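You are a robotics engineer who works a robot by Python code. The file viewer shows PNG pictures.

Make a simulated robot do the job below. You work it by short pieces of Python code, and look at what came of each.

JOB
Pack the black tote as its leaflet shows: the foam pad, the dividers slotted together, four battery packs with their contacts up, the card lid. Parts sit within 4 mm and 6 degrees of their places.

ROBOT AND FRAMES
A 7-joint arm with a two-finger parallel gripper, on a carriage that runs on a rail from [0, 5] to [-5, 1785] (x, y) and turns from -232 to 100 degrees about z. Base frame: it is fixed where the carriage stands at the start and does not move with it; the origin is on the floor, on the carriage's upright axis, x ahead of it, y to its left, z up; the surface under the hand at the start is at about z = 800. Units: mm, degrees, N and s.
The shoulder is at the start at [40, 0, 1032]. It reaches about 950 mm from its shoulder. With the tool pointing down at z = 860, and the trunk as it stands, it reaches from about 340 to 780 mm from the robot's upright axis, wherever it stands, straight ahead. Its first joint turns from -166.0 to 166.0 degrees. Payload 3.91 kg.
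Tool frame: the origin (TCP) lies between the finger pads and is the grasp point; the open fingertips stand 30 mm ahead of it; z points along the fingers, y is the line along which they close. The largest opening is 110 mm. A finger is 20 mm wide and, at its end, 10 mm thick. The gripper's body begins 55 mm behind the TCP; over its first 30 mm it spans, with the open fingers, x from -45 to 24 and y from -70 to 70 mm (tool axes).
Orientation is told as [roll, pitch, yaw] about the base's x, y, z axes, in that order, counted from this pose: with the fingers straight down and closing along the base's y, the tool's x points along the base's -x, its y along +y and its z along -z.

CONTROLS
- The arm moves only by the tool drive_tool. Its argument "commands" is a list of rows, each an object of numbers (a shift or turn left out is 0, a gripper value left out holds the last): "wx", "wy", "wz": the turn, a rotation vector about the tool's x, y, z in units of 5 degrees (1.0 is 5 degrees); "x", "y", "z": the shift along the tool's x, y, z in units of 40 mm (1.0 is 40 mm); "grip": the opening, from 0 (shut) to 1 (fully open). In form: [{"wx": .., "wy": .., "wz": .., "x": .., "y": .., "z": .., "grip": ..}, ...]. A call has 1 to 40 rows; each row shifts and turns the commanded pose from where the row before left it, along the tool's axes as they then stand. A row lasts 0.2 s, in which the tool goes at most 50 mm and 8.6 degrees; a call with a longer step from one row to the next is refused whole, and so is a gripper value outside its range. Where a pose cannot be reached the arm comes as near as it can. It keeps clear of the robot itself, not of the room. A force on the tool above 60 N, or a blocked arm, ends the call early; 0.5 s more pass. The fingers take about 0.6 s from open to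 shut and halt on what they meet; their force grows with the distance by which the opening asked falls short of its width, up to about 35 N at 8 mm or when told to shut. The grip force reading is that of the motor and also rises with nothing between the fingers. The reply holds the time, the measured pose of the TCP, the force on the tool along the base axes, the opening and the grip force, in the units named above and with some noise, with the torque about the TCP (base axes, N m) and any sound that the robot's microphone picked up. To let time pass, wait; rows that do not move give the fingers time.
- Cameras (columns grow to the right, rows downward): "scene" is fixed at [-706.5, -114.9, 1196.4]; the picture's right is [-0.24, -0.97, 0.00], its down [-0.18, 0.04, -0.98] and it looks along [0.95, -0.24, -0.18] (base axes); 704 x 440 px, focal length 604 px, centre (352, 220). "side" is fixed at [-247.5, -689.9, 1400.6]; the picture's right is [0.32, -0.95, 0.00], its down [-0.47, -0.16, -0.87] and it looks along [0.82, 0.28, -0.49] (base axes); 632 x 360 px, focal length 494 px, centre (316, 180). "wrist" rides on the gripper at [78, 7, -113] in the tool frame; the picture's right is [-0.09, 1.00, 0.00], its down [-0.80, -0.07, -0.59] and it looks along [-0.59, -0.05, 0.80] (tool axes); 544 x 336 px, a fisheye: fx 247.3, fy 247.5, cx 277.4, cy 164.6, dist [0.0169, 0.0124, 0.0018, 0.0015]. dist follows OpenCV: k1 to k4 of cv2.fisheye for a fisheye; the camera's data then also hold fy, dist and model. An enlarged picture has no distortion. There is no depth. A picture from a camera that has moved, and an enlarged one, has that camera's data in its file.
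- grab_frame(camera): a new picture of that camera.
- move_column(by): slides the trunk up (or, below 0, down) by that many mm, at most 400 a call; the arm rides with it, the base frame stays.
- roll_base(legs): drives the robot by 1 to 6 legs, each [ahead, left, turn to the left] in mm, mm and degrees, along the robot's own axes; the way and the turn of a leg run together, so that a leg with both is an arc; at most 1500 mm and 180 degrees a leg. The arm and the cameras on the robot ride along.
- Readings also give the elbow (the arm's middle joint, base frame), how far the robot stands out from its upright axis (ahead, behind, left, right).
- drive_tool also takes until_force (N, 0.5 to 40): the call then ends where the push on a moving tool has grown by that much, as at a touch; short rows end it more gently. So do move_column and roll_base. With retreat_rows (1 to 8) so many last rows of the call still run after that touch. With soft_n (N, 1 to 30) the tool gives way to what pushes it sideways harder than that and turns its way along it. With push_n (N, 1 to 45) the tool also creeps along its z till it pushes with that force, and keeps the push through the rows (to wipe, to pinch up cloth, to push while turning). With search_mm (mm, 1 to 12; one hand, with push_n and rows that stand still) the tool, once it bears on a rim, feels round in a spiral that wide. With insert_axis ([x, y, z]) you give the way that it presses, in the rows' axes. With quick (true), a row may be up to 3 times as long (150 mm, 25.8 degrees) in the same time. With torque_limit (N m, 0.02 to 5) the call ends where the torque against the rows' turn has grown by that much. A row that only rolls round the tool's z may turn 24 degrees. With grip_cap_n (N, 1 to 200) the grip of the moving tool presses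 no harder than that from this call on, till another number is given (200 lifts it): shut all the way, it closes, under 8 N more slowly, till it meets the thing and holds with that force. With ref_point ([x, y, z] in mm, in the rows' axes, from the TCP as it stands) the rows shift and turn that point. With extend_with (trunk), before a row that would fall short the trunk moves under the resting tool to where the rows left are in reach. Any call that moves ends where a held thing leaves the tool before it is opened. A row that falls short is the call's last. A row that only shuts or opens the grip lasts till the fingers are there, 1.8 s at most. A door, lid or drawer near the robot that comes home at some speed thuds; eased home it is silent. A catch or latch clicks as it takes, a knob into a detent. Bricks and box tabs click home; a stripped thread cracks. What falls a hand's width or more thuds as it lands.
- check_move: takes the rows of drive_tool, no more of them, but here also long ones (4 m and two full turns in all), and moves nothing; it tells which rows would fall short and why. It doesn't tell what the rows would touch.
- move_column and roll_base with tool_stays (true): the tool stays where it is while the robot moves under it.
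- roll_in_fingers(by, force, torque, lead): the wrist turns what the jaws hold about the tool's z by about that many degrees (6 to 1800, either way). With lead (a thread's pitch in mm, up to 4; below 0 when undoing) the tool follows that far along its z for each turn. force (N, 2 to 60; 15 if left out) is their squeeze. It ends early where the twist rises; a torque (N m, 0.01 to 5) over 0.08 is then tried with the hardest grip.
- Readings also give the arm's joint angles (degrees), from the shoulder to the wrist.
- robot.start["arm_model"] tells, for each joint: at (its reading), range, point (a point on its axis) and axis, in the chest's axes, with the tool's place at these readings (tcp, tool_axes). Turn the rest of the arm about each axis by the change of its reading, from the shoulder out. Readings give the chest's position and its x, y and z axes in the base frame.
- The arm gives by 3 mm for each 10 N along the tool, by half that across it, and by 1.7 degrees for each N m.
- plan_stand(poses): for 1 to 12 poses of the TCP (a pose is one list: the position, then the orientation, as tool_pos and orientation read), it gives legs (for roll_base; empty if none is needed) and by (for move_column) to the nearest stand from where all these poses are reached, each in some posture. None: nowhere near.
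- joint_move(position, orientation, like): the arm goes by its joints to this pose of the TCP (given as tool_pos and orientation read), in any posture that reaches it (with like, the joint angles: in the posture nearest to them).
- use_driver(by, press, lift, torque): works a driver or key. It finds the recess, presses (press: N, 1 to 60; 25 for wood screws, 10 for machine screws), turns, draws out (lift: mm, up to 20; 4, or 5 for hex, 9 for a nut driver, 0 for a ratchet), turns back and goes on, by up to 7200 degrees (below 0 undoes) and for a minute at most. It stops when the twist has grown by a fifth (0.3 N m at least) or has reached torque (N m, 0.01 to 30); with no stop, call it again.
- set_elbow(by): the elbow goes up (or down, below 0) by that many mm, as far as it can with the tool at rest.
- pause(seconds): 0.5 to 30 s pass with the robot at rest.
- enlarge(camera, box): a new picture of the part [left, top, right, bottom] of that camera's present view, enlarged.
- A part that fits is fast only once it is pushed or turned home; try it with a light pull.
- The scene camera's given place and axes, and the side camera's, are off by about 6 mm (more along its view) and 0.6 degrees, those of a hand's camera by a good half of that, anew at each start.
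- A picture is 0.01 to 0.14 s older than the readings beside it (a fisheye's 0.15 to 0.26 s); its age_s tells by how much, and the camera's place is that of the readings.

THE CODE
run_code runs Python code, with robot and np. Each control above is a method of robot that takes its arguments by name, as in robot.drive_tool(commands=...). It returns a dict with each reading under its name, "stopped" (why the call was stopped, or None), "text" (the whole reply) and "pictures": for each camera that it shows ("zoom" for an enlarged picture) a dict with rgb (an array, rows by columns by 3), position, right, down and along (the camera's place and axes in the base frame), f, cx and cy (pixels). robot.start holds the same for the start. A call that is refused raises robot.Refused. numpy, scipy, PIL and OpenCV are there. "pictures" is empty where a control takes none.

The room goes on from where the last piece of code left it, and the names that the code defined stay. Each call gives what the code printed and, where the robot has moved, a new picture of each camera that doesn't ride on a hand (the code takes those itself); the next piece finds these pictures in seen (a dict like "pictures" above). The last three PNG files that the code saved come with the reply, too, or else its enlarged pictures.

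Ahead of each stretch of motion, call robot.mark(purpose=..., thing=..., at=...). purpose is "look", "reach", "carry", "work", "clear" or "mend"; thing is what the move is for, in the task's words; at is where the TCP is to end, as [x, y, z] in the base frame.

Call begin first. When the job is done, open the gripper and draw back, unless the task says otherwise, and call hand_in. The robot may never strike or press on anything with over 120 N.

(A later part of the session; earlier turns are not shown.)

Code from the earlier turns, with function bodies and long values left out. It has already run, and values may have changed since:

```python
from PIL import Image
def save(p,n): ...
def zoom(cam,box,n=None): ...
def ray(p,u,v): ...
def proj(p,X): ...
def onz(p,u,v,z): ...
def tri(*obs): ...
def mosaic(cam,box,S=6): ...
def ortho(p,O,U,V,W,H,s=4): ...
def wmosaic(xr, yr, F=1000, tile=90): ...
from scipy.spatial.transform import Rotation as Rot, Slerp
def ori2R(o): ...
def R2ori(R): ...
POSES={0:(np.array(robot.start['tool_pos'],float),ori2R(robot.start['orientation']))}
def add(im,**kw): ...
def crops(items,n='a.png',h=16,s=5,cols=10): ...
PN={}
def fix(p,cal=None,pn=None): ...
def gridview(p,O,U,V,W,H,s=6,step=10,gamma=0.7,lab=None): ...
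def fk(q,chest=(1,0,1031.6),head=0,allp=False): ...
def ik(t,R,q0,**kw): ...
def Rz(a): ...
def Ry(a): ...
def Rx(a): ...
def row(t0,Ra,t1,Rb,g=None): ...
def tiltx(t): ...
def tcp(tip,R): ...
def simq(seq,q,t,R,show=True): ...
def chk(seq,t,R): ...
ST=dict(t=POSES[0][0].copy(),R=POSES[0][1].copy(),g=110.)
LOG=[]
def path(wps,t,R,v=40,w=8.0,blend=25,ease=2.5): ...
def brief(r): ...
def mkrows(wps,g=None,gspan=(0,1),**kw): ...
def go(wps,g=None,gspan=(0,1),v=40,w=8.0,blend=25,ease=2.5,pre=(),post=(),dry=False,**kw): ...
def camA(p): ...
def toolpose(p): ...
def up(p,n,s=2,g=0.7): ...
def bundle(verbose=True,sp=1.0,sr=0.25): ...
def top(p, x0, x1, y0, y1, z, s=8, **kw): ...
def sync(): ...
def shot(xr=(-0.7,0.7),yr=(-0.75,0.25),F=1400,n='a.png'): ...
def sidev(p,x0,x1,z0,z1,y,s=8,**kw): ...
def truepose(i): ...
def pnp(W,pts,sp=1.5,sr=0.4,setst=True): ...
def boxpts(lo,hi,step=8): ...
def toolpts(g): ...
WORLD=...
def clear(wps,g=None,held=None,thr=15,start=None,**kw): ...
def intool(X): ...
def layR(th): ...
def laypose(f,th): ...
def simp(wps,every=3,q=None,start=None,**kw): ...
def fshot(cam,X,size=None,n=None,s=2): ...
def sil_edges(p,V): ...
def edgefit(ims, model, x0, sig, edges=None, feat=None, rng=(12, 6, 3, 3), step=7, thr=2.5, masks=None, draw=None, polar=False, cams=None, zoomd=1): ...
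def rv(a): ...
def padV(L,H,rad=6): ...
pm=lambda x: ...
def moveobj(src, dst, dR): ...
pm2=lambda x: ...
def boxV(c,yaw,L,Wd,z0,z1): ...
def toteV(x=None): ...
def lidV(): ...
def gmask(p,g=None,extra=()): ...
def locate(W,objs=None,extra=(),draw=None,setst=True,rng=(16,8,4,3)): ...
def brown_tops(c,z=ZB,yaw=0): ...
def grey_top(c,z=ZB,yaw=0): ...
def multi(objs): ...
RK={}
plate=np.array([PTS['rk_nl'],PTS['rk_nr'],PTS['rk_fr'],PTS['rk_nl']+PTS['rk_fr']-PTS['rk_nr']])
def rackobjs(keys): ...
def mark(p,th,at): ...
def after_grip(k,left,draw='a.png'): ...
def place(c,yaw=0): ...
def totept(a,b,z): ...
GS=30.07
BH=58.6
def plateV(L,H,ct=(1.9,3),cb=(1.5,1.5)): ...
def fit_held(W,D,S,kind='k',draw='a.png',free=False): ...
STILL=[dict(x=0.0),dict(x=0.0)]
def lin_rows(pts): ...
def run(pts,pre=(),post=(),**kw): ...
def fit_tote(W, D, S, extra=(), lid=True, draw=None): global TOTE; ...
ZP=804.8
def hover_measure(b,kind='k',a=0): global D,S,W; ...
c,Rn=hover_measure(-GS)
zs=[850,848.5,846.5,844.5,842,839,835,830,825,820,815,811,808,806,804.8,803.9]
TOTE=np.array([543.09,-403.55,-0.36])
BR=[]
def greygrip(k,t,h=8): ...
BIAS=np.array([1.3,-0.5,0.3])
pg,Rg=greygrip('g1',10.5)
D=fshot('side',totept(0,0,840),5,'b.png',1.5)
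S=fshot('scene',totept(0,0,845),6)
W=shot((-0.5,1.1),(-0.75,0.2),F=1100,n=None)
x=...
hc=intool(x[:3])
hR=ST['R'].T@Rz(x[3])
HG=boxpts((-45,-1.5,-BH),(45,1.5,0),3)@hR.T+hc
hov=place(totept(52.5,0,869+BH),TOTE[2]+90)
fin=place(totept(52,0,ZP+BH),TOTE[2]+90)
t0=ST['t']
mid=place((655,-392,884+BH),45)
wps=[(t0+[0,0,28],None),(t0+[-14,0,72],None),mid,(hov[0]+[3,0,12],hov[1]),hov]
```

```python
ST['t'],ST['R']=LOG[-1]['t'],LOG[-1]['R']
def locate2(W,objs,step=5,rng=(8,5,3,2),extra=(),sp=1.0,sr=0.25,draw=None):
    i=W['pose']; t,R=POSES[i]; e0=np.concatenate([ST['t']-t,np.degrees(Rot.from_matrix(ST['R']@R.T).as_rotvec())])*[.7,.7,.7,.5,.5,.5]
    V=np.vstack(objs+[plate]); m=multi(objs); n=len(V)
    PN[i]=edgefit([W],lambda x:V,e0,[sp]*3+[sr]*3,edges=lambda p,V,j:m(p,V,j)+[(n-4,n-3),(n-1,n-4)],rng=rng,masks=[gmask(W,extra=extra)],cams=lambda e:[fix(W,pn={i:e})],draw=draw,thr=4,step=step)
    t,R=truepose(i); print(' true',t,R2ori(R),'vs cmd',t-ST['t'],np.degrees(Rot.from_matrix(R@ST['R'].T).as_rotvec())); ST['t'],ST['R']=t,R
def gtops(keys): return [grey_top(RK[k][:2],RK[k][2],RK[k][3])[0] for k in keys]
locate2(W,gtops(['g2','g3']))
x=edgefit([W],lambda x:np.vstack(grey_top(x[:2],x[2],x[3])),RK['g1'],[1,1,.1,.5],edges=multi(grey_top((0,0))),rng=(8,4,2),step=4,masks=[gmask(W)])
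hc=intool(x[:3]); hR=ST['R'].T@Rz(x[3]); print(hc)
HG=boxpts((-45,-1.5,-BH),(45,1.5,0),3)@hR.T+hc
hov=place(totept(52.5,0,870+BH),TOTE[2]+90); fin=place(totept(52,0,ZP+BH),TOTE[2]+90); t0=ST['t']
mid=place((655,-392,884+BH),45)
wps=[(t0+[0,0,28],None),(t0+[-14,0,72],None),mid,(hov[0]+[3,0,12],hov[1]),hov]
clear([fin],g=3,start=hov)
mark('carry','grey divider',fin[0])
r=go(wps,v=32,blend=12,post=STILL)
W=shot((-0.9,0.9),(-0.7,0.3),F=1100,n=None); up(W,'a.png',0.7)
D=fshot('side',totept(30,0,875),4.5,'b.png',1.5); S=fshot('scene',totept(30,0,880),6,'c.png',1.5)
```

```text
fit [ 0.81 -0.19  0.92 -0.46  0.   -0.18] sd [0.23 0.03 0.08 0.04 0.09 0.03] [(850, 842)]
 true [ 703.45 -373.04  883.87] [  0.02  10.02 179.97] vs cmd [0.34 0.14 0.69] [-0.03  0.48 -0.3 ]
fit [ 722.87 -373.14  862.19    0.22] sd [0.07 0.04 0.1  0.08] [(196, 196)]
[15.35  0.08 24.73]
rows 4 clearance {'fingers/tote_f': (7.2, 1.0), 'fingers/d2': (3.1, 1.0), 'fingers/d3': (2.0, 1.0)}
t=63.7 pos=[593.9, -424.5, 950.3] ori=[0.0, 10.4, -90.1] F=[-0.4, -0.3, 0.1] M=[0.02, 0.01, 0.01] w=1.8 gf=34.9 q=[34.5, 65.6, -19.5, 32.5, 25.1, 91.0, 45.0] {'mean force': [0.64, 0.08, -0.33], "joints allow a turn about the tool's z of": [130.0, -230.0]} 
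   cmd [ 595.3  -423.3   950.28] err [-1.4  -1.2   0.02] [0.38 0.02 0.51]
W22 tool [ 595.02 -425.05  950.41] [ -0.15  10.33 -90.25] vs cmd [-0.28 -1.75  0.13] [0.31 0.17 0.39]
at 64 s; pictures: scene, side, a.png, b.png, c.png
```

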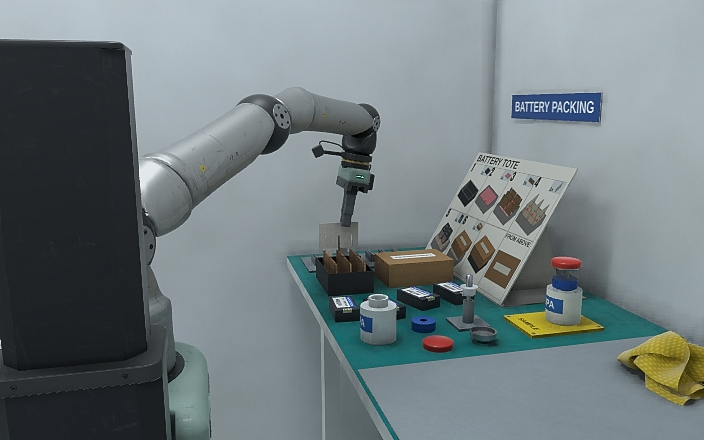

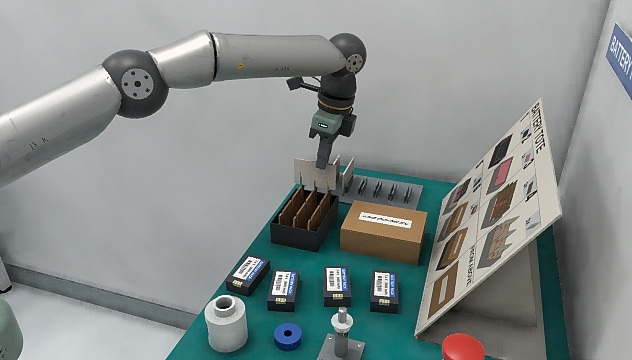

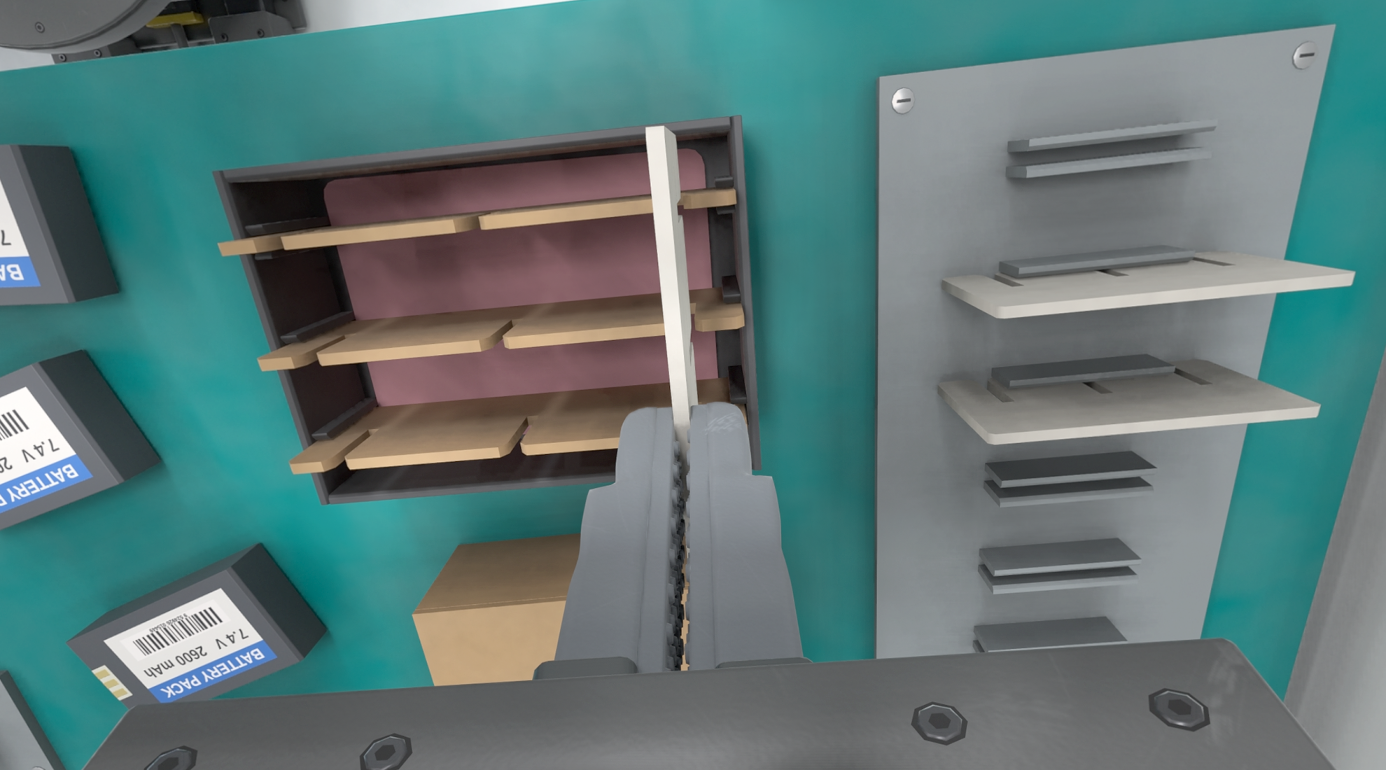

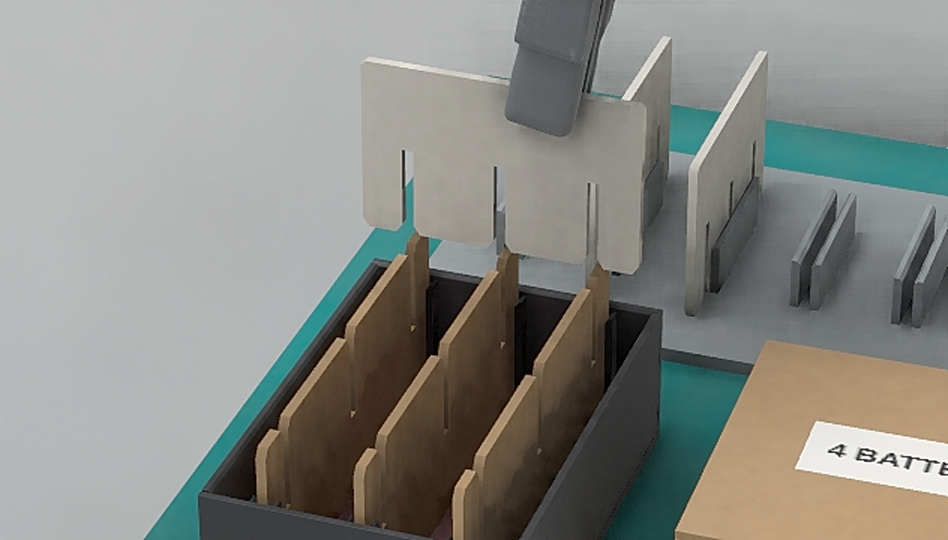

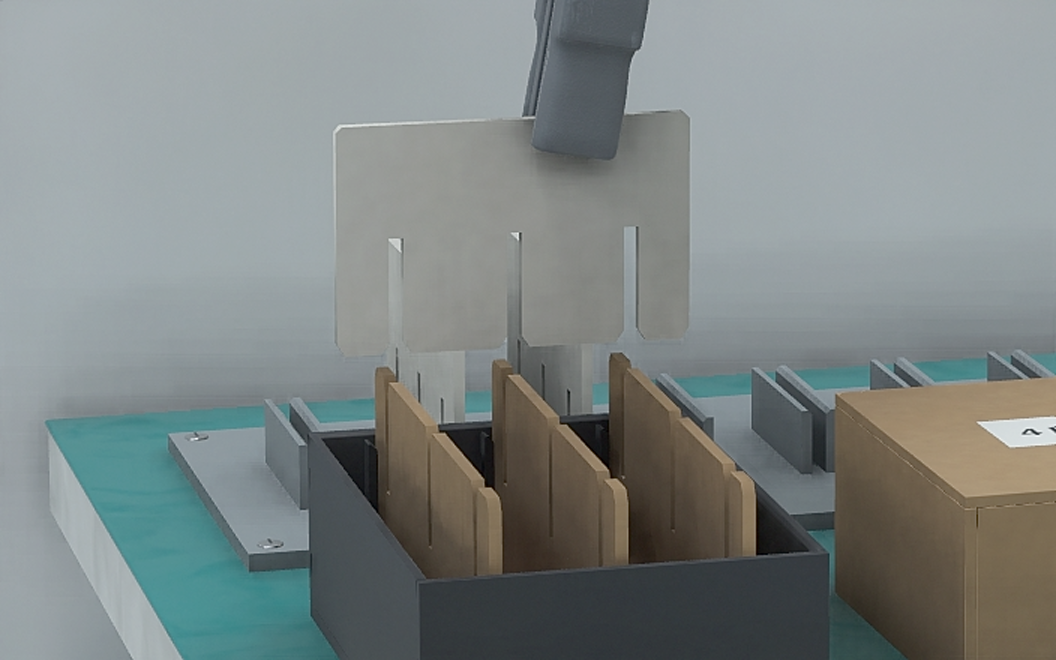

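```python
BDX=np.array([0.6,0.6,-0.4]); BZ=[864.0]
def btops(T,dx,z):
    O=[]
    for b,d in zip((GS,0,-GS),dx): O+=brown_tops(np.array([*T[:2],0])+Rz(T[2])@[d,b,0],z,T[2])
    return O
def fit_grid(W,D,S,extra=(),lid=True,draw=None,rng=(12,6,3,2)):
    global TOTE,BDX
    i=W['pose']; t,R=POSES[i]; e0=np.concatenate([ST['t']-t,np.zeros(3)])*0.5
    objs=lambda x:[toteV(x[6:9])]+btops(x[6:9],x[9:12],x[12])+([lidV()] if lid else [])
    x0=np.r_[e0,TOTE,BDX,BZ]; ims=[W,D,S]; F=[fix(D),fix(S)]; m=multi(objs(x0))
    x=edgefit(ims,lambda x:np.vstack(objs(x)),x0,[1.5]*3+[.4]*3+[1,1,.5]+[.5]*4,edges=m,rng=rng,masks=[gmask(p,extra=extra) for p in ims],cams=lambda x:[fix(W,pn={i:x[:6]})]+F,thr=3,step=5,draw=draw)
    PN[i]=x[:6]; print(' tote moved',x[6:9]-TOTE); TOTE=x[6:9]; BDX=x[9:12]; BZ[0]=x[12]
    t,R=truepose(i); print(' true',t,'vs cmd',t-ST['t'],np.degrees(Rot.from_matrix(R@ST['R'].T).as_rotvec())); ST['t'],ST['R']=t,R
def grey_measure(a):
    fit_grid(W,D,S,extra=[plateV(90,BH)@hR.T+hc])
    Rw=ST['R']@hR; print('by hand: top',ST['t']+ST['R']@hc,'bottom',ST['t']+ST['R']@hc-BH*Rw[:,2],Rot.from_matrix(Rw).as_euler('zyx',degrees=True)[::-1])
    fit_held(None,D,S,'g',draw=None)
    out=fit_held(W,D,S,'g'); print('slots',[totept(a+d,b,0)[:2] for b,d in zip((GS,0,-GS),BDX)]); return out
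c,Rn=grey_measure(52)
```

```text
fit [   0.49    1.3    -1.29    0.11    0.45   -0.6   542.87 -403.61   -0.26
    0.29    0.46   -0.48  864.31] sd [0.22 0.11 0.17 0.05 0.1  0.06 0.14 0.04 0.06 0.12 0.13 0.19 0.07] [(1106, 1000), (306, 305), (253, 241)]
 tote moved [-0.22 -0.06  0.1 ]
 true [ 595.51 -423.75  949.12] vs cmd [ 0.21 -0.45 -1.16] [ 0.42  0.62 -0.2 ]
by hand: top [ 595.64 -404.17  927.58] bottom [ 595.01 -403.74  868.98] [ 0.42  0.62 89.43]
fit [ 594.76 -405.29  929.16    0.03   -0.93    0.35   90.     58.58] sd [0.33 0.15 0.14 0.2  0.39 0.37 0.05 0.05] [(94, 86), (121, 95)]
 top [ 594.76 -405.29  929.16] bottom [ 595.07 -404.83  870.56] euler [ 0.45 -0.31 89.8 ]
fit [ 595.69 -405.26  928.89   -0.05   -0.47   -0.22   90.01   58.58] sd [0.04 0.14 0.12 0.18 0.34 0.08 0.05 0.05] [(148, 148), (96, 72), (117, 93)]
 top [ 595.69 -405.26  928.89] bottom [ 595.54 -404.88  870.29] euler [ 0.37  0.15 89.22]
slots [array([ 595.29, -373.77]), array([ 595.33, -403.84]), array([ 594.26, -433.91])]
at 64 s; pictures: a.png
```

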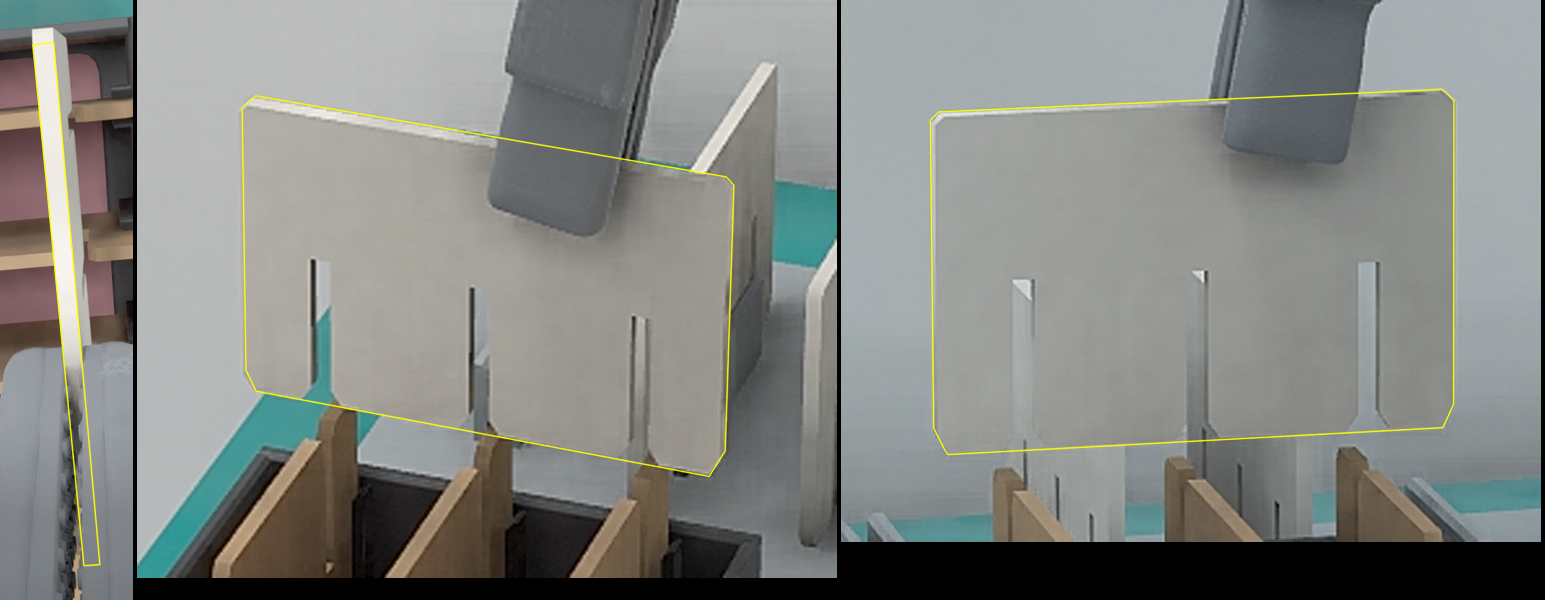

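```python
def eul(rx,ry,rz): return Rot.from_euler('zyx',[rz,ry,rx],degrees=True).as_matrix()
hc=intool((595.3,-405.27,929.0)); hR=ST['R'].T@eul(0.4,0.05,89.45)
zg=[868,864,859,854,849.5,846,842.5,839,835.5,832,828,823,818,813,809.5,807,805.5,804.6]
clear([place(totept(52.1,0,864.3),89.5)],g=3,start=place(totept(52.1,0,900),89.5))
r=run([place(totept(52.1,0,z+BH),89.5) for z in zg],until_force=10,post=STILL)
print('top',ST['t']+ST['R']@hc)
W=shot((-0.9,0.9),(-0.7,0.3),F=1100,n=None); up(W,'a.png',0.5)
D=fshot('side',totept(20,0,850),5,'b.png',1.5); S=fshot('scene',totept(20,0,850),6)
```

```text
rows 3 clearance {'fingers/tote_f': (6.6, 1.0), 'fingers/d2': (1.9, 0.75), 'fingers/d3': (2.9, 1.0)}
t=67.9 pos=[594.0, -422.5, 887.0] ori=[0.3, 9.9, -90.2] F=[0.3, 0.4, 2.4] M=[0.07, -0.03, -0.01] w=1.8 gf=34.8 q=[32.2, 67.2, -22.3, 40.6, 28.3, 82.1, 41.8] {'mean force': [0.1, -0.89, 1.0], "joints allow a turn about the tool's z of": [130.0, -230.0]} 
   aim [ 595.18 -422.17  883.45] est [ 594.85 -421.46  884.39] diff [-0.32  0.71  0.94]
top [ 594.97 -403.84  863.2 ]
W23 tool [ 594.36 -422.77  885.69] [  0.28   9.9  -90.24] vs cmd [-0.81 -0.59  2.24] [-0.13 -0.82  0.48]
at 68 s; pictures: scene, side, a.png, b.png
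```

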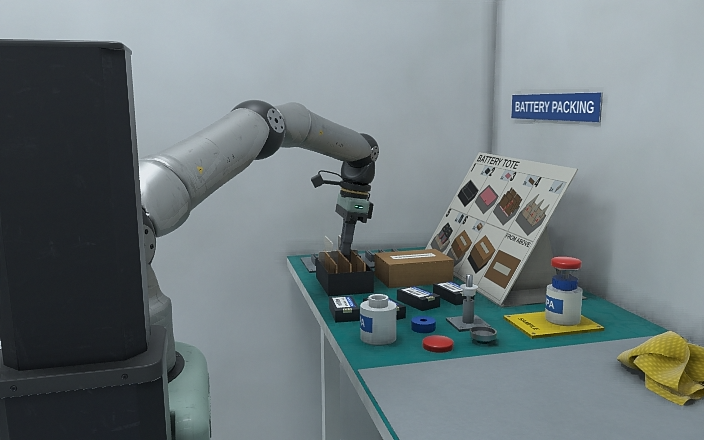

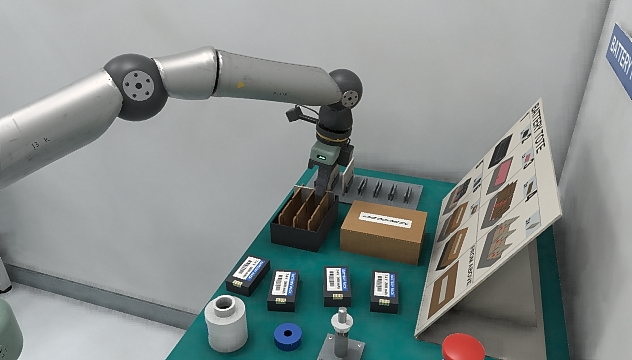

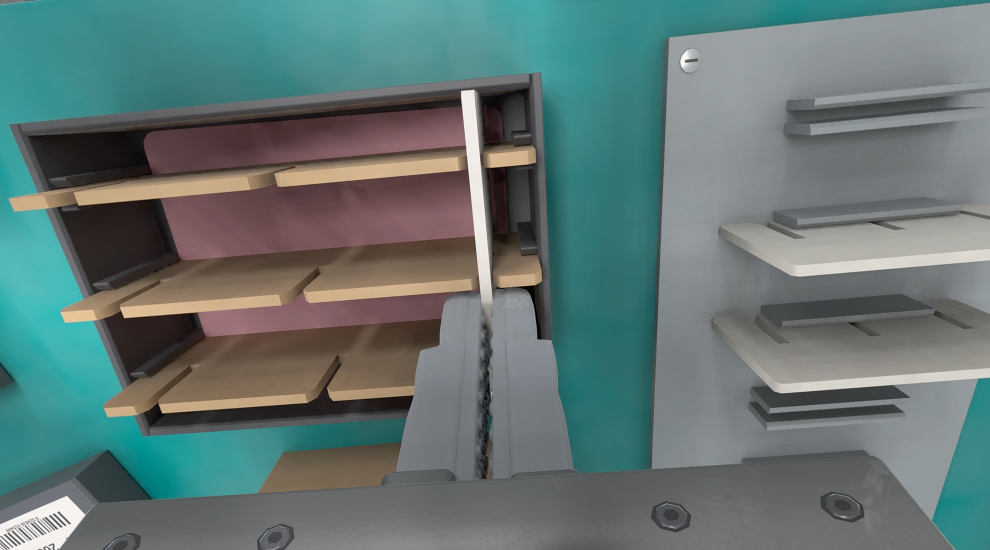

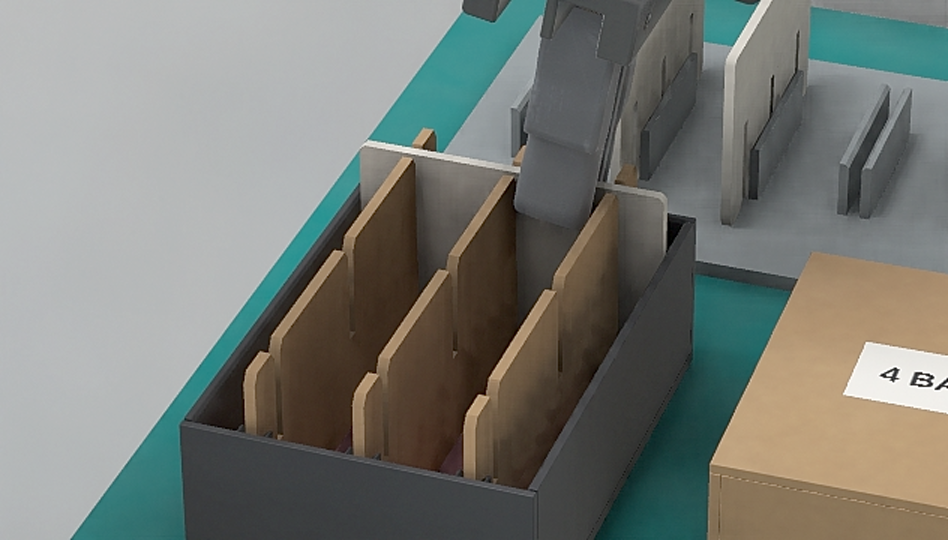

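```python
def check_grey(a,ims):
    x=edgefit(ims,lambda x:np.vstack(grey_top((0,0),0))@eul(x[3],0,x[4]).T+x[:3],[*totept(a,0,864.3),0,89.6],[1,1,1,.7,.7],edges=multi(grey_top((0,0))),rng=(5,3,2),step=3,masks=[gmask(p) for p in ims]); return x
fit_grid(W,D,S,extra=[plateV(90,BH)@hR.T+hc]); x=check_grey(52.1,[W,D,S])
assert abs(x[2]-BZ[0])<0.8
ST['t']=ST['t']-[0,0,0.5]
WORLD['e1']=((593.5,-449,800),(596.5,-358.5,865))
def fetch_grey(k,t,left,h=8):
    global pg,Rg,W
    pg,Rg=greygrip(k,t,h); print('wrist dist',np.linalg.norm(pg-205*Rg[:,2]-[41,0,1031.6]))
    t0=ST['t']; a=t0+[0,0,30]; b=pg+[-8,0,32]
    wps=[(a,None),((a+b)/2+[-4,4,4],Rz(45)@tiltx(t)),(b,Rg),(pg,Rg)]
    clear(wps,g=18,blend=12); go(wps,dry=True)
    mark('clear','grey divider',a)
    run([],pre=[dict(grip=13/110)])
    mark('reach','grey divider',pg)
    go(wps,g=18,gspan=(0.3,1),v=34,blend=12,ease=3,post=STILL)
    W=shot((-0.7,0.9),(-0.75,0.2),F=1100,n=None)
    locate2(W,gtops([k]+left),rng=(14,8,4,2),draw='a.png')
    print('tip off',ST['t']+30*ST['R'][:,2]-(pg+30*Rg[:,2]))
fetch_grey('g2',16.5,['g3'])
```

```text
fit [   0.33    0.54   -0.48   -0.01    0.31   -0.08  542.63 -403.54   -0.2
    0.33    0.37    0.06  863.81] sd [0.15 0.08 0.1  0.04 0.06 0.06 0.14 0.05 0.05 0.06 0.07 0.14 0.06] [(1462, 1269), (229, 228), (253, 243)]
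 tote moved [-0.24  0.07  0.05]
 true [ 594.69 -422.23  885.21] vs cmd [-0.48 -0.05  1.76] [-0.14 -0.51  0.4 ]
fit [ 594.91 -403.72  864.18   -0.02   89.69] sd [0.03 1.   0.07 0.14 0.07] [(248, 248), (85, 85), (86, 71)]
wrist dist 728.6979019802136
rows 15 clearance {'fingers/greys': (-11.5, 1.0), 'fingers/tote_f': (10.1, 0.02), 'fingers/d2': (2.1, 0.02), 'fingers/d3': (3.6, 0.02), 'fingers/e1': (7.1, 0.02)}
15 every row is in reach
t=68.5 pos=[593.9, -422.1, 885.3] ori=[0.3, 10.0, -90.2] F=[1.2, 0.1, -0.8] M=[-0.01, 0.0, -0.01] w=12.9 gf=0.0 q=[32.3, 67.2, -22.3, 40.7, 28.3, 82.0, 41.7] {'mean force': [-0.05, 0.08, 0.96], "joints allow a turn about the tool's z of": [130.0, -230.0]} 
   aim [ 594.69 -422.23  884.71] est [ 594.76 -421.31  883.01] diff [ 0.07  0.92 -1.69]
t=72.2 pos=[700.1, -409.9, 883.3] ori=[-0.2, 16.6, -179.9] F=[0.1, 0.4, 0.2] M=[0.0, 0.01, 0.02] w=17.9 gf=0.1 q=[26.0, 72.0, -30.4, 33.8, 41.8, 66.8, 133.4] {'mean force': [-0.01, 0.25, 0.05], "joints allow a turn about the tool's z of": [40.0, -320.0]} 
   cmd [ 700.73 -408.3   883.12] err [-0.63 -1.6   0.18] [ 0.19 -0.1  -0.04]
W24 tool [ 700.61 -410.22  883.86] [  -0.14   16.59 -179.92] vs cmd [-0.12 -1.92  0.74] [ 0.14 -0.09 -0.08]
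fit [ 1.36  1.39 -0.81 -0.33  0.2  -0.11] sd [0.21 0.02 0.1  0.03 0.11 0.02] [(820, 816)]
 true [ 701.97 -408.83  883.05] [   0.2    16.39 -179.93] vs cmd [ 1.24 -0.53 -0.07] [-0.19  0.11 -0.19]
tip off [ 1.19 -0.65 -0.08]
at 72 s; pictures: scene, side, a.png
```

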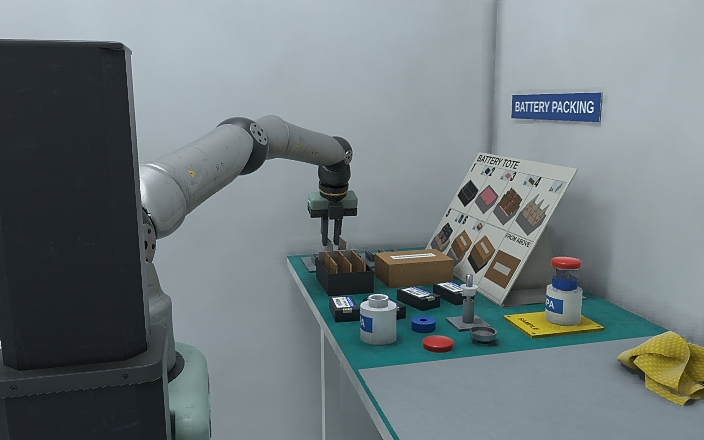

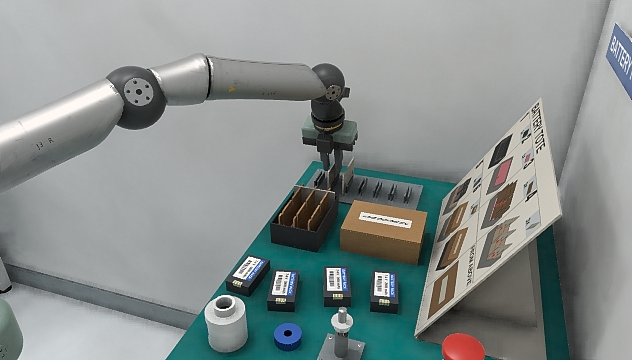

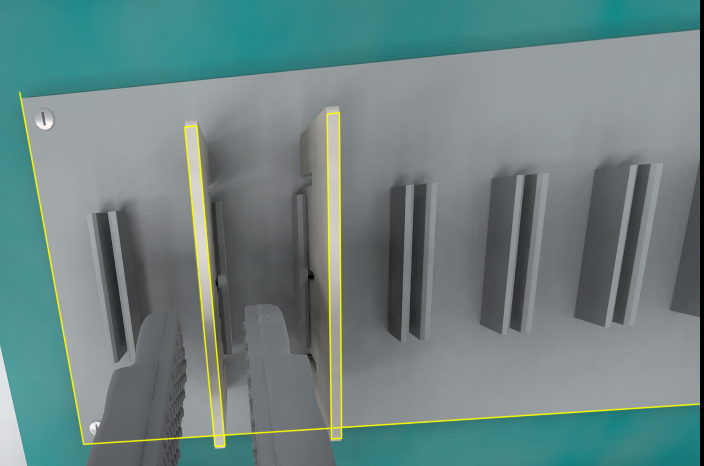

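```python
def carry_grey(k,a,corr=True):
    global hc,hR,W,D,S,c,Rn
    r=run([(pg,Rg)] if corr else [],post=([dict(x=0.0)] if corr else [])+[dict(grip=0.0)])
    assert 1<r['gripper_width']<3.5
    hc=intool(RK[k][:3]); hc[1]=0.1; hR=ST['R'].T@Rz(RK[k][3])
    HG=boxpts((-45,-1.5,-BH),(45,1.5,0),3)@hR.T+hc
    hov=place(totept(a+0.3,0.5,870+BH),TOTE[2]+90); fin=place(totept(a,0,864.2),TOTE[2]+90); t0=ST['t']
    p1=t0+[-14,0,73]; p2=hov[0]+[4,0,12]
    wps=[(t0+[0,0,28],None),(p1,None),((p1+p2)/2+[-4,4,4],Rz(45)@ST['R']),(p2,hov[1]),hov]
    clear(wps,g=3,held=HG,blend=12); go(wps,dry=True)
    mark('carry','grey divider',fin[0])
    go(wps,v=32,blend=12,post=STILL)
    W=shot((-0.9,0.9),(-0.75,0.3),F=1100,n=None)
    D=fshot('side',totept(a/2,0,870),4); S=fshot('scene',totept(a/2,0,875),6)
    c,Rn=grey_measure(a)
WORLD['greys']=((677,-445,800),(768,-441.7,863))
carry_grey('g2',0)
```

```text
t=73.2 pos=[698.2, -408.9, 882.9] ori=[-0.1, 16.7, -179.8] F=[0.3, -0.4, -0.3] M=[0.0, 0.0, -0.01] w=1.7 gf=35.1 q=[25.7, 71.2, -30.3, 35.4, 41.8, 66.1, 132.7] {'mean force': [-0.06, -0.25, 0.3], "joints allow a turn about the tool's z of": [40.0, -320.0]} 
   aim [ 700.73 -408.3   883.12] est [ 699.72 -407.06  883.2 ] diff [-1.01  1.24  0.08]
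rows 15 clearance {'held/table': (8.6, 0.02), 'held/d1': (5.0, 1.0), 'held/d2': (5.0, 1.0), 'held/d3': (5.0, 1.0)}
15 every row is in reach
t=76.9 pos=[540.1, -427.0, 948.4] ori=[0.5, 16.8, -90.1] F=[0.9, 0.2, 0.3] M=[0.01, 0.01, -0.01] w=1.7 gf=34.7 q=[36.8, 58.2, -18.6, 48.7, 27.1, 88.2, 37.5] {'mean force': [-0.01, 0.14, -0.08], "joints allow a turn about the tool's z of": [140.0, -230.0]} 
   cmd [ 542.76 -424.95  949.36] err [-2.66 -2.05 -0.96] [ 0.3  -0.48 -0.04]
W25 tool [ 540.45 -426.26  947.35] [  0.4   16.8  -90.24] vs cmd [-2.3  -1.3  -2.02] [ 0.3  -0.38 -0.15]
fit [   0.82    0.3     0.69   -0.08    0.29    0.13  542.69 -403.6    -0.14
    0.39    0.43    0.35  864.08] sd [0.27 0.12 0.07 0.06 0.11 0.07 0.14 0.05 0.06 0.1  0.11 0.12 0.09] [(1046, 1015), (223, 223), (235, 222)]
 tote moved [ 0.06 -0.06  0.06]
 true [ 541.27 -425.96  948.04] vs cmd [-1.49 -1.   -1.33] [ 0.22 -0.09 -0.03]
by hand: top [ 541.49 -403.96  927.36] bottom [ 541.58 -403.73  868.76] [ 0.22 -0.09 89.77]
fit [ 540.32 -403.5   927.55   -0.31   -1.16    0.76   89.99   58.58] sd [0.38 0.14 0.15 0.2  0.45 0.37 0.05 0.05] [(83, 60), (120, 89)]
 top [ 540.32 -403.5   927.55] bottom [ 541.59 -403.58  868.96] euler [-0.08 -1.25 90.54]
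fit [ 541.49 -403.56  927.82    0.08   -0.29    0.07   90.     58.58] sd [0.04 0.14 0.14 0.19 0.34 0.08 0.05 0.05] [(152, 152), (85, 77), (124, 72)]
 top [ 541.49 -403.56  927.82] bottom [ 541.88 -403.25  869.22] euler [ 0.3  -0.38 89.84]
slots [array([ 543.15, -373.53]), array([ 543.12, -403.6 ]), array([ 542.96, -433.67])]
at 77 s; pictures: scene, side, a.png
```

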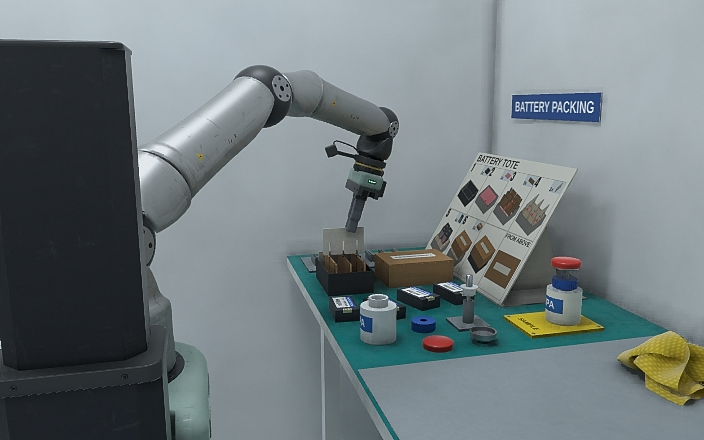

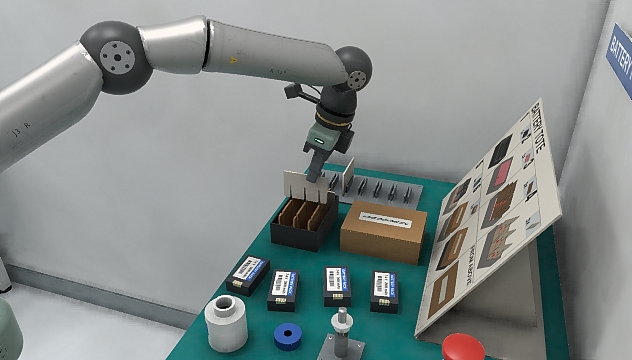

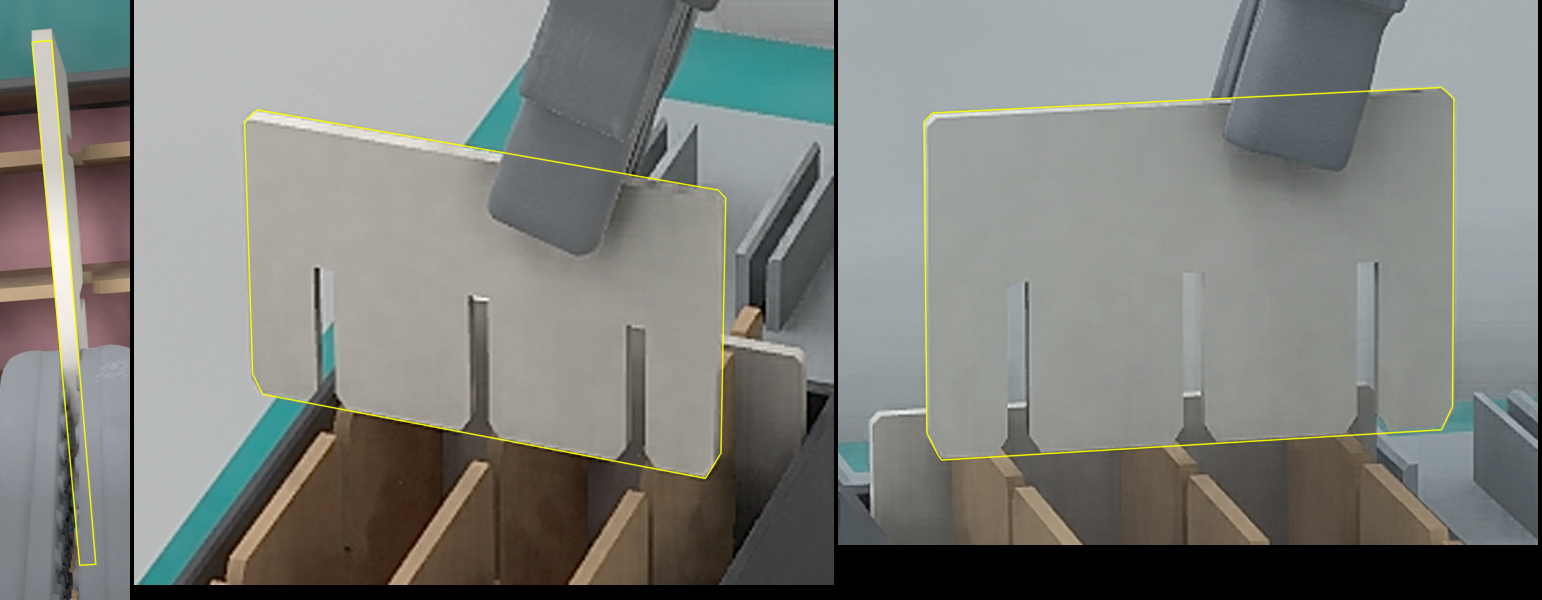

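```python
hc=intool((541.49,-403.7,927.7)); hR=ST['R'].T@eul(0.25,-0.25,89.82)
def insert_grey(a):
    global W,D,S
    a=a+BDX.mean()
    clear([place(totept(a,0,864.3),TOTE[2]+90)],g=3,start=place(totept(a,0,900),TOTE[2]+90),thr=8)
    zg=[867,863.5,859,854,849.5,846,842.5,839,835.5,832,828,823,818,813,809.5,807,805.3,804.2]
    r=run([place(totept(a,0,z+BH),TOTE[2]+90) for z in zg],until_force=10,post=STILL)
    print('top',ST['t']+ST['R']@hc)
    W=shot((-0.9,0.9),(-0.75,0.3),F=1100,n=None); up(W,'a.png',0.5)
    D=fshot('side',totept(0,0,850),5); S=fshot('scene',totept(0,0,850),6)
    fit_grid(W,D,S,extra=[plateV(90,BH)@hR.T+hc]); return check_grey(a,[W,D,S])
x=insert_grey(0)
```

```text
rows 3 clearance {'fingers/d2': (2.6, 0.83), 'fingers/d3': (1.7, 1.0)}
t=81.1 pos=[543.0, -426.3, 885.1] ori=[0.3, 16.6, -90.0] F=[-0.4, -0.9, 2.2] M=[0.06, -0.01, 0.0] w=1.7 gf=34.6 q=[36.6, 61.9, -17.8, 51.5, 27.4, 81.7, 35.7] {'mean force': [0.11, -0.5, 2.34], "joints allow a turn about the tool's z of": [140.0, -230.0]} 
   aim [ 542.96 -425.77  883.23] est [ 543.36 -425.79  885.25] diff [ 0.4  -0.02  2.01]
top [ 543.08 -403.6   862.8 ]
W26 tool [ 542.54 -426.09  884.56] [  0.25  16.67 -89.86] vs cmd [-0.42 -0.32  1.33] [ 0.2  -0.4   0.26]
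fit [   0.19    0.14    0.11   -0.02    0.19   -0.11  542.47 -403.56   -0.17
    0.41    0.45    0.44  863.82] sd [0.19 0.05 0.04 0.03 0.06 0.06 0.17 0.05 0.06 0.06 0.07 0.08 0.06] [(1478, 1418), (234, 226), (280, 261)]
 tote moved [-0.22  0.04 -0.03]
 true [ 542.73 -425.95  884.66] vs cmd [-0.24 -0.18  1.43] [ 0.18 -0.21  0.15]
fit [ 542.86 -403.56  864.17    0.12   90.03] sd [0.03 1.   0.07 0.14 0.07] [(252, 252), (91, 91), (89, 60)]
at 81 s; pictures: scene, side, a.png
```

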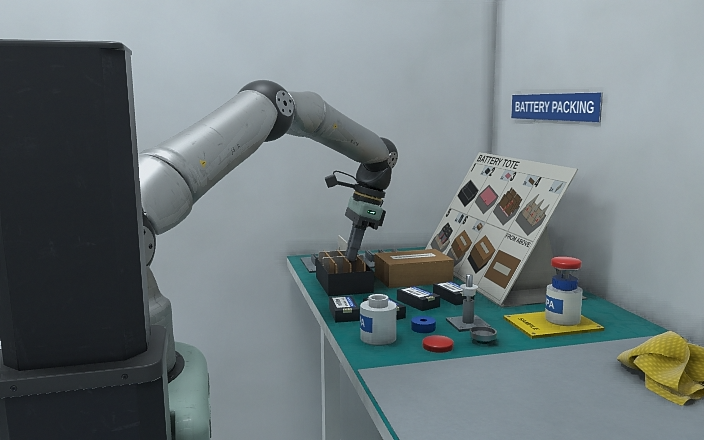

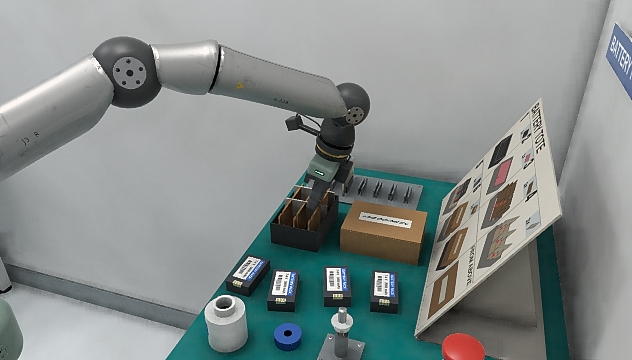

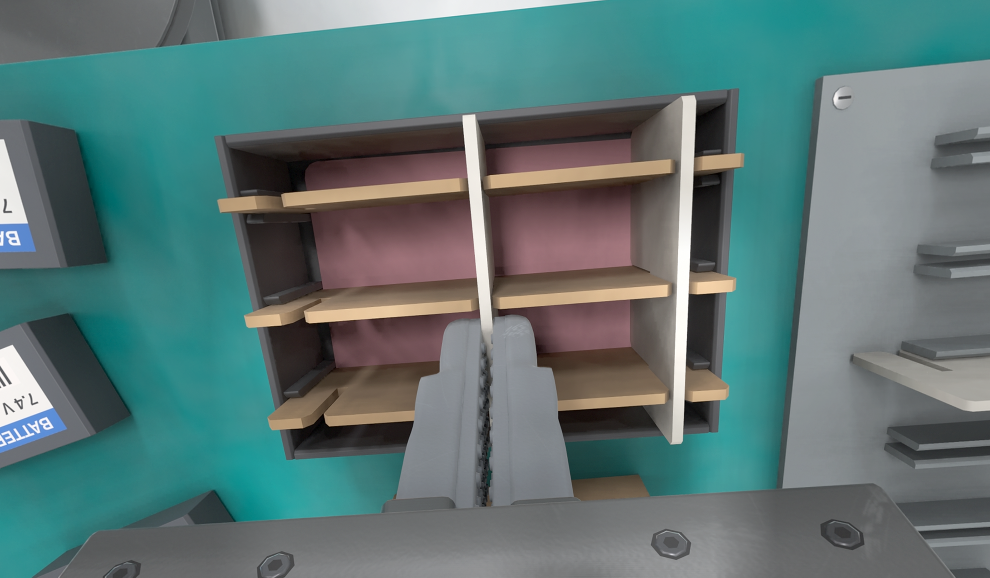

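```python
ST['t']=ST['t']+[1.0,-0.5,-0.8]   # known drift between tote and rack, and the press
WORLD['e2']=((541.4,-449,800),(544.4,-358.5,865))
fetch_grey('g3',22,[],h=7.5)
off=ST['t']+30*ST['R'][:,2]-(pg+30*Rg[:,2])
Image.open('a.png').save('b.png')
assert np.abs(off).max()<2.5
del WORLD['greys']
carry_grey('g3',-52+1.2,corr=np.abs(off[:2]).max()>0.55)
```

```text
wrist dist 732.0630091393505
rows 15 clearance {'fingers/greys': (7.3, 1.0), 'fingers/d2': (3.3, 0.02), 'fingers/d3': (2.0, 0.02), 'fingers/e2': (6.6, 0.02)}
15 every row is in reach
t=81.7 pos=[542.8, -425.4, 883.7] ori=[0.3, 16.7, -90.0] F=[0.0, 0.8, -0.5] M=[-0.05, -0.01, -0.02] w=12.8 gf=0.0 q=[36.6, 62.0, -17.8, 51.6, 27.4, 81.6, 35.6] {'mean force': [-0.01, -0.06, 1.27], "joints allow a turn about the tool's z of": [140.0, -230.0]} 
   aim [ 543.73 -426.45  883.86] est [ 543.49 -425.75  882.41] diff [-0.23  0.71 -1.46]
t=85.5 pos=[696.2, -443.2, 881.6] ori=[-0.1, 21.7, -179.5] F=[0.1, -0.1, 0.1] M=[0.03, 0.0, -0.02] w=17.8 gf=0.1 q=[30.3, 73.0, -27.6, 31.8, 44.0, 63.9, 129.1] {'mean force': [0.13, -0.36, 0.13], "joints allow a turn about the tool's z of": [40.0, -310.0]} 
   cmd [ 698.65 -443.41  882.8 ] err [-2.45  0.21 -1.2 ] [0.09 0.3  0.36]
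W27 tool [ 698.68 -442.43  882.38] [  -0.15   21.88 -179.49] vs cmd [ 0.03  0.97 -0.43] [0.14 0.12 0.39]
fit [-0.14 -0.26  0.89 -0.46  0.09 -0.17] sd [0.28 0.02 0.42 0.1  0.1  0.03] [(566, 566)]
 true [ 698.54 -442.7   883.27] [   0.34   21.78 -179.48] vs cmd [-0.11  0.71  0.46] [-0.32  0.22  0.22]
tip off [-0.22  0.59  0.42]
t=86.5 pos=[696.0, -443.7, 881.4] ori=[0.0, 22.4, -180.0] F=[-0.4, 0.6, 0.6] M=[0.02, -0.04, 0.01] w=2.1 gf=35.1 q=[30.0, 72.3, -27.4, 33.4, 44.3, 62.7, 128.8] {'mean force': [0.12, -0.51, 0.19], "joints allow a turn about the tool's z of": [40.0, -310.0]} 
   aim [ 698.65 -443.41  882.8 ] est [ 696.96 -442.93  882.32] diff [-1.69  0.47 -0.49]
rows 16 clearance {'held/table': (8.4, 0.02), 'held/d1': (5.0, 1.0), 'held/d2': (5.0, 1.0), 'held/d3': (5.0, 1.0)}
16 every row is in reach
t=90.2 pos=[490.4, -426.2, 947.3] ori=[0.4, 22.3, -90.1] F=[-0.9, 0.6, 0.4] M=[0.0, -0.05, -0.01] w=2.1 gf=35.0 q=[40.6, 53.8, -16.2, 58.1, 26.7, 88.2, 32.4] {'mean force': [-0.12, 0.0, -0.2], "joints allow a turn about the tool's z of": [150.0, -230.0]} 
   cmd [ 491.8  -426.88  948.92] err [-1.4   0.68 -1.62] [ 0.3  -0.37 -0.08]
W28 tool [ 490.76 -426.58  945.81] [  0.2   22.32 -90.16] vs cmd [-1.04  0.3  -3.11] [ 0.32 -0.18 -0.06]
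fit [   0.08   -0.49    1.19    0.09    0.02   -0.03  542.69 -403.62   -0.14
    0.43    0.51    0.48  863.77] sd [0.29 0.13 0.19 0.05 0.12 0.06 0.15 0.06 0.06 0.12 0.12 0.14 0.13] [(1099, 1080), (201, 194), (211, 194)]
 tote moved [ 0.22 -0.06  0.03]
 true [ 490.84 -427.07  946.99] vs cmd [-0.96 -0.2  -1.92] [ 0.41 -0.17 -0.09]
by hand: top [ 491.11 -402.96  926.85] bottom [ 491.28 -402.54  868.25] [ 0.41 -0.17 89.74]
fit [ 490.38 -402.3   927.38   -0.55   -0.63   -0.07   90.01   58.58] sd [0.29 0.12 0.11 0.17 0.34 0.31 0.05 0.05] [(91, 82), (133, 118)]
 top [ 490.38 -402.3   927.38] bottom [ 491.2  -402.44  868.78] euler [-0.14 -0.8  89.67]
fit [ 491.09 -402.28  927.28   -0.63   -0.1     0.03   90.01   58.58] sd [0.04 0.12 0.1  0.16 0.28 0.09 0.05 0.05] [(151, 149), (90, 80), (130, 121)]
 top [ 491.09 -402.28  927.28] bottom [ 491.36 -402.5   868.68] euler [-0.22 -0.26 89.77]
slots [array([ 492.4 , -373.42]), array([ 492.4 , -403.49]), array([ 492.29, -433.56])]
at 90 s; pictures: scene, side, b.png, a.png
```

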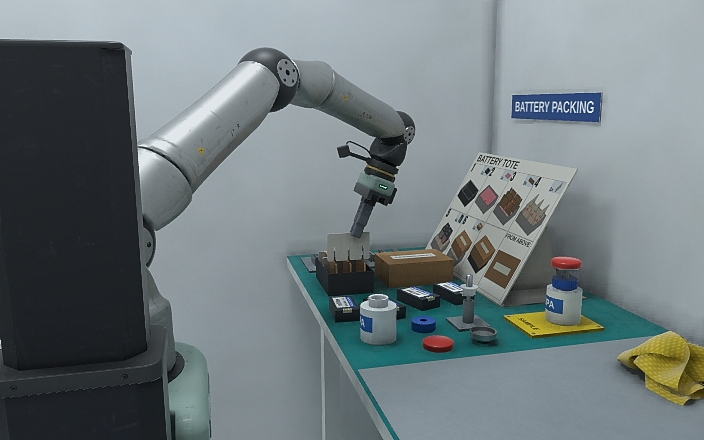

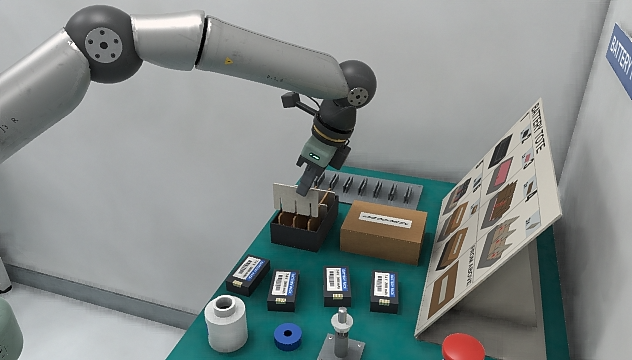

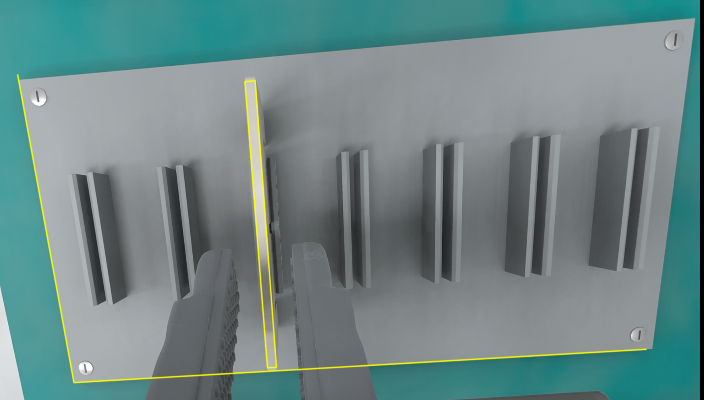

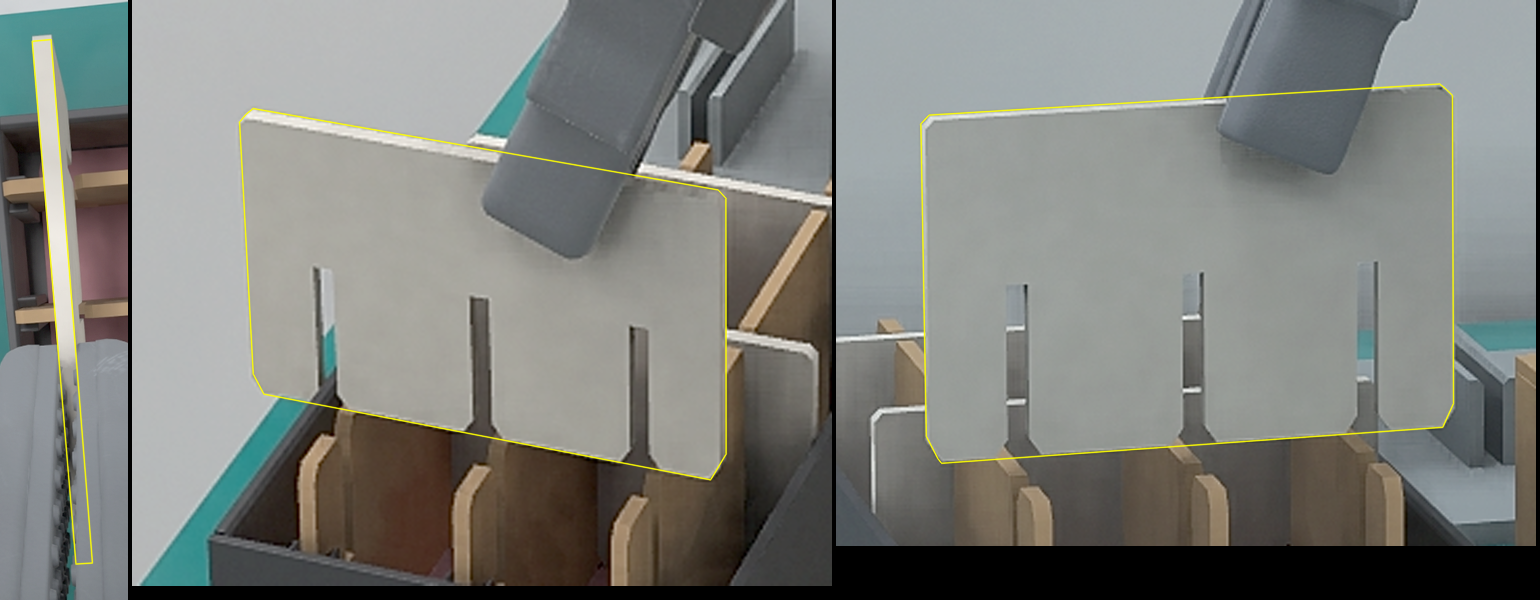

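```python
hc=intool((491.09,-402.35,927.3)); hR=ST['R'].T@eul(-0.15,-0.22,89.77)
x=insert_grey(-52)
```

```text
rows 3 clearance {'fingers/tote_n': (6.4, 1.0), 'fingers/d2': (2.5, 0.83), 'fingers/d3': (1.2, 1.0)}
t=94.4 pos=[490.5, -428.9, 884.6] ori=[0.4, 22.4, -90.1] F=[-0.4, -1.0, 2.7] M=[0.11, 0.03, 0.02] w=2.1 gf=34.3 q=[40.9, 58.0, -15.4, 60.4, 27.4, 82.2, 30.4] {'mean force': [-0.2, -0.42, 2.19], "joints allow a turn about the tool's z of": [150.0, -240.0]} 
   aim [ 491.02 -428.27  882.43] est [ 490.01 -427.23  885.27] diff [-1.01  1.03  2.84]
top [ 491.16 -403.49  862.8 ]
W29 tool [ 489.93 -426.74  884.08] [  0.31  22.55 -90.25] vs cmd [-1.1   1.52  1.65] [-0.02 -0.34 -0.18]
fit [   0.52   -0.82   -0.42    0.02    0.02    0.03  542.41 -403.58   -0.21
    0.52    0.51    0.46  863.88] sd [0.19 0.07 0.1  0.03 0.06 0.06 0.18 0.05 0.06 0.06 0.07 0.09 0.06] [(1490, 1467), (209, 206), (326, 282)]
 tote moved [-0.28  0.04 -0.06]
 true [ 490.45 -427.56  883.66] vs cmd [-0.58  0.7   1.24] [ 0.01 -0.32 -0.16]
fit [ 490.79 -403.01  864.09    0.14   89.78] sd [0.03 0.19 0.06 0.13 0.07] [(247, 247), (95, 95), (83, 67)]
at 94 s; pictures: scene, side, a.png
```

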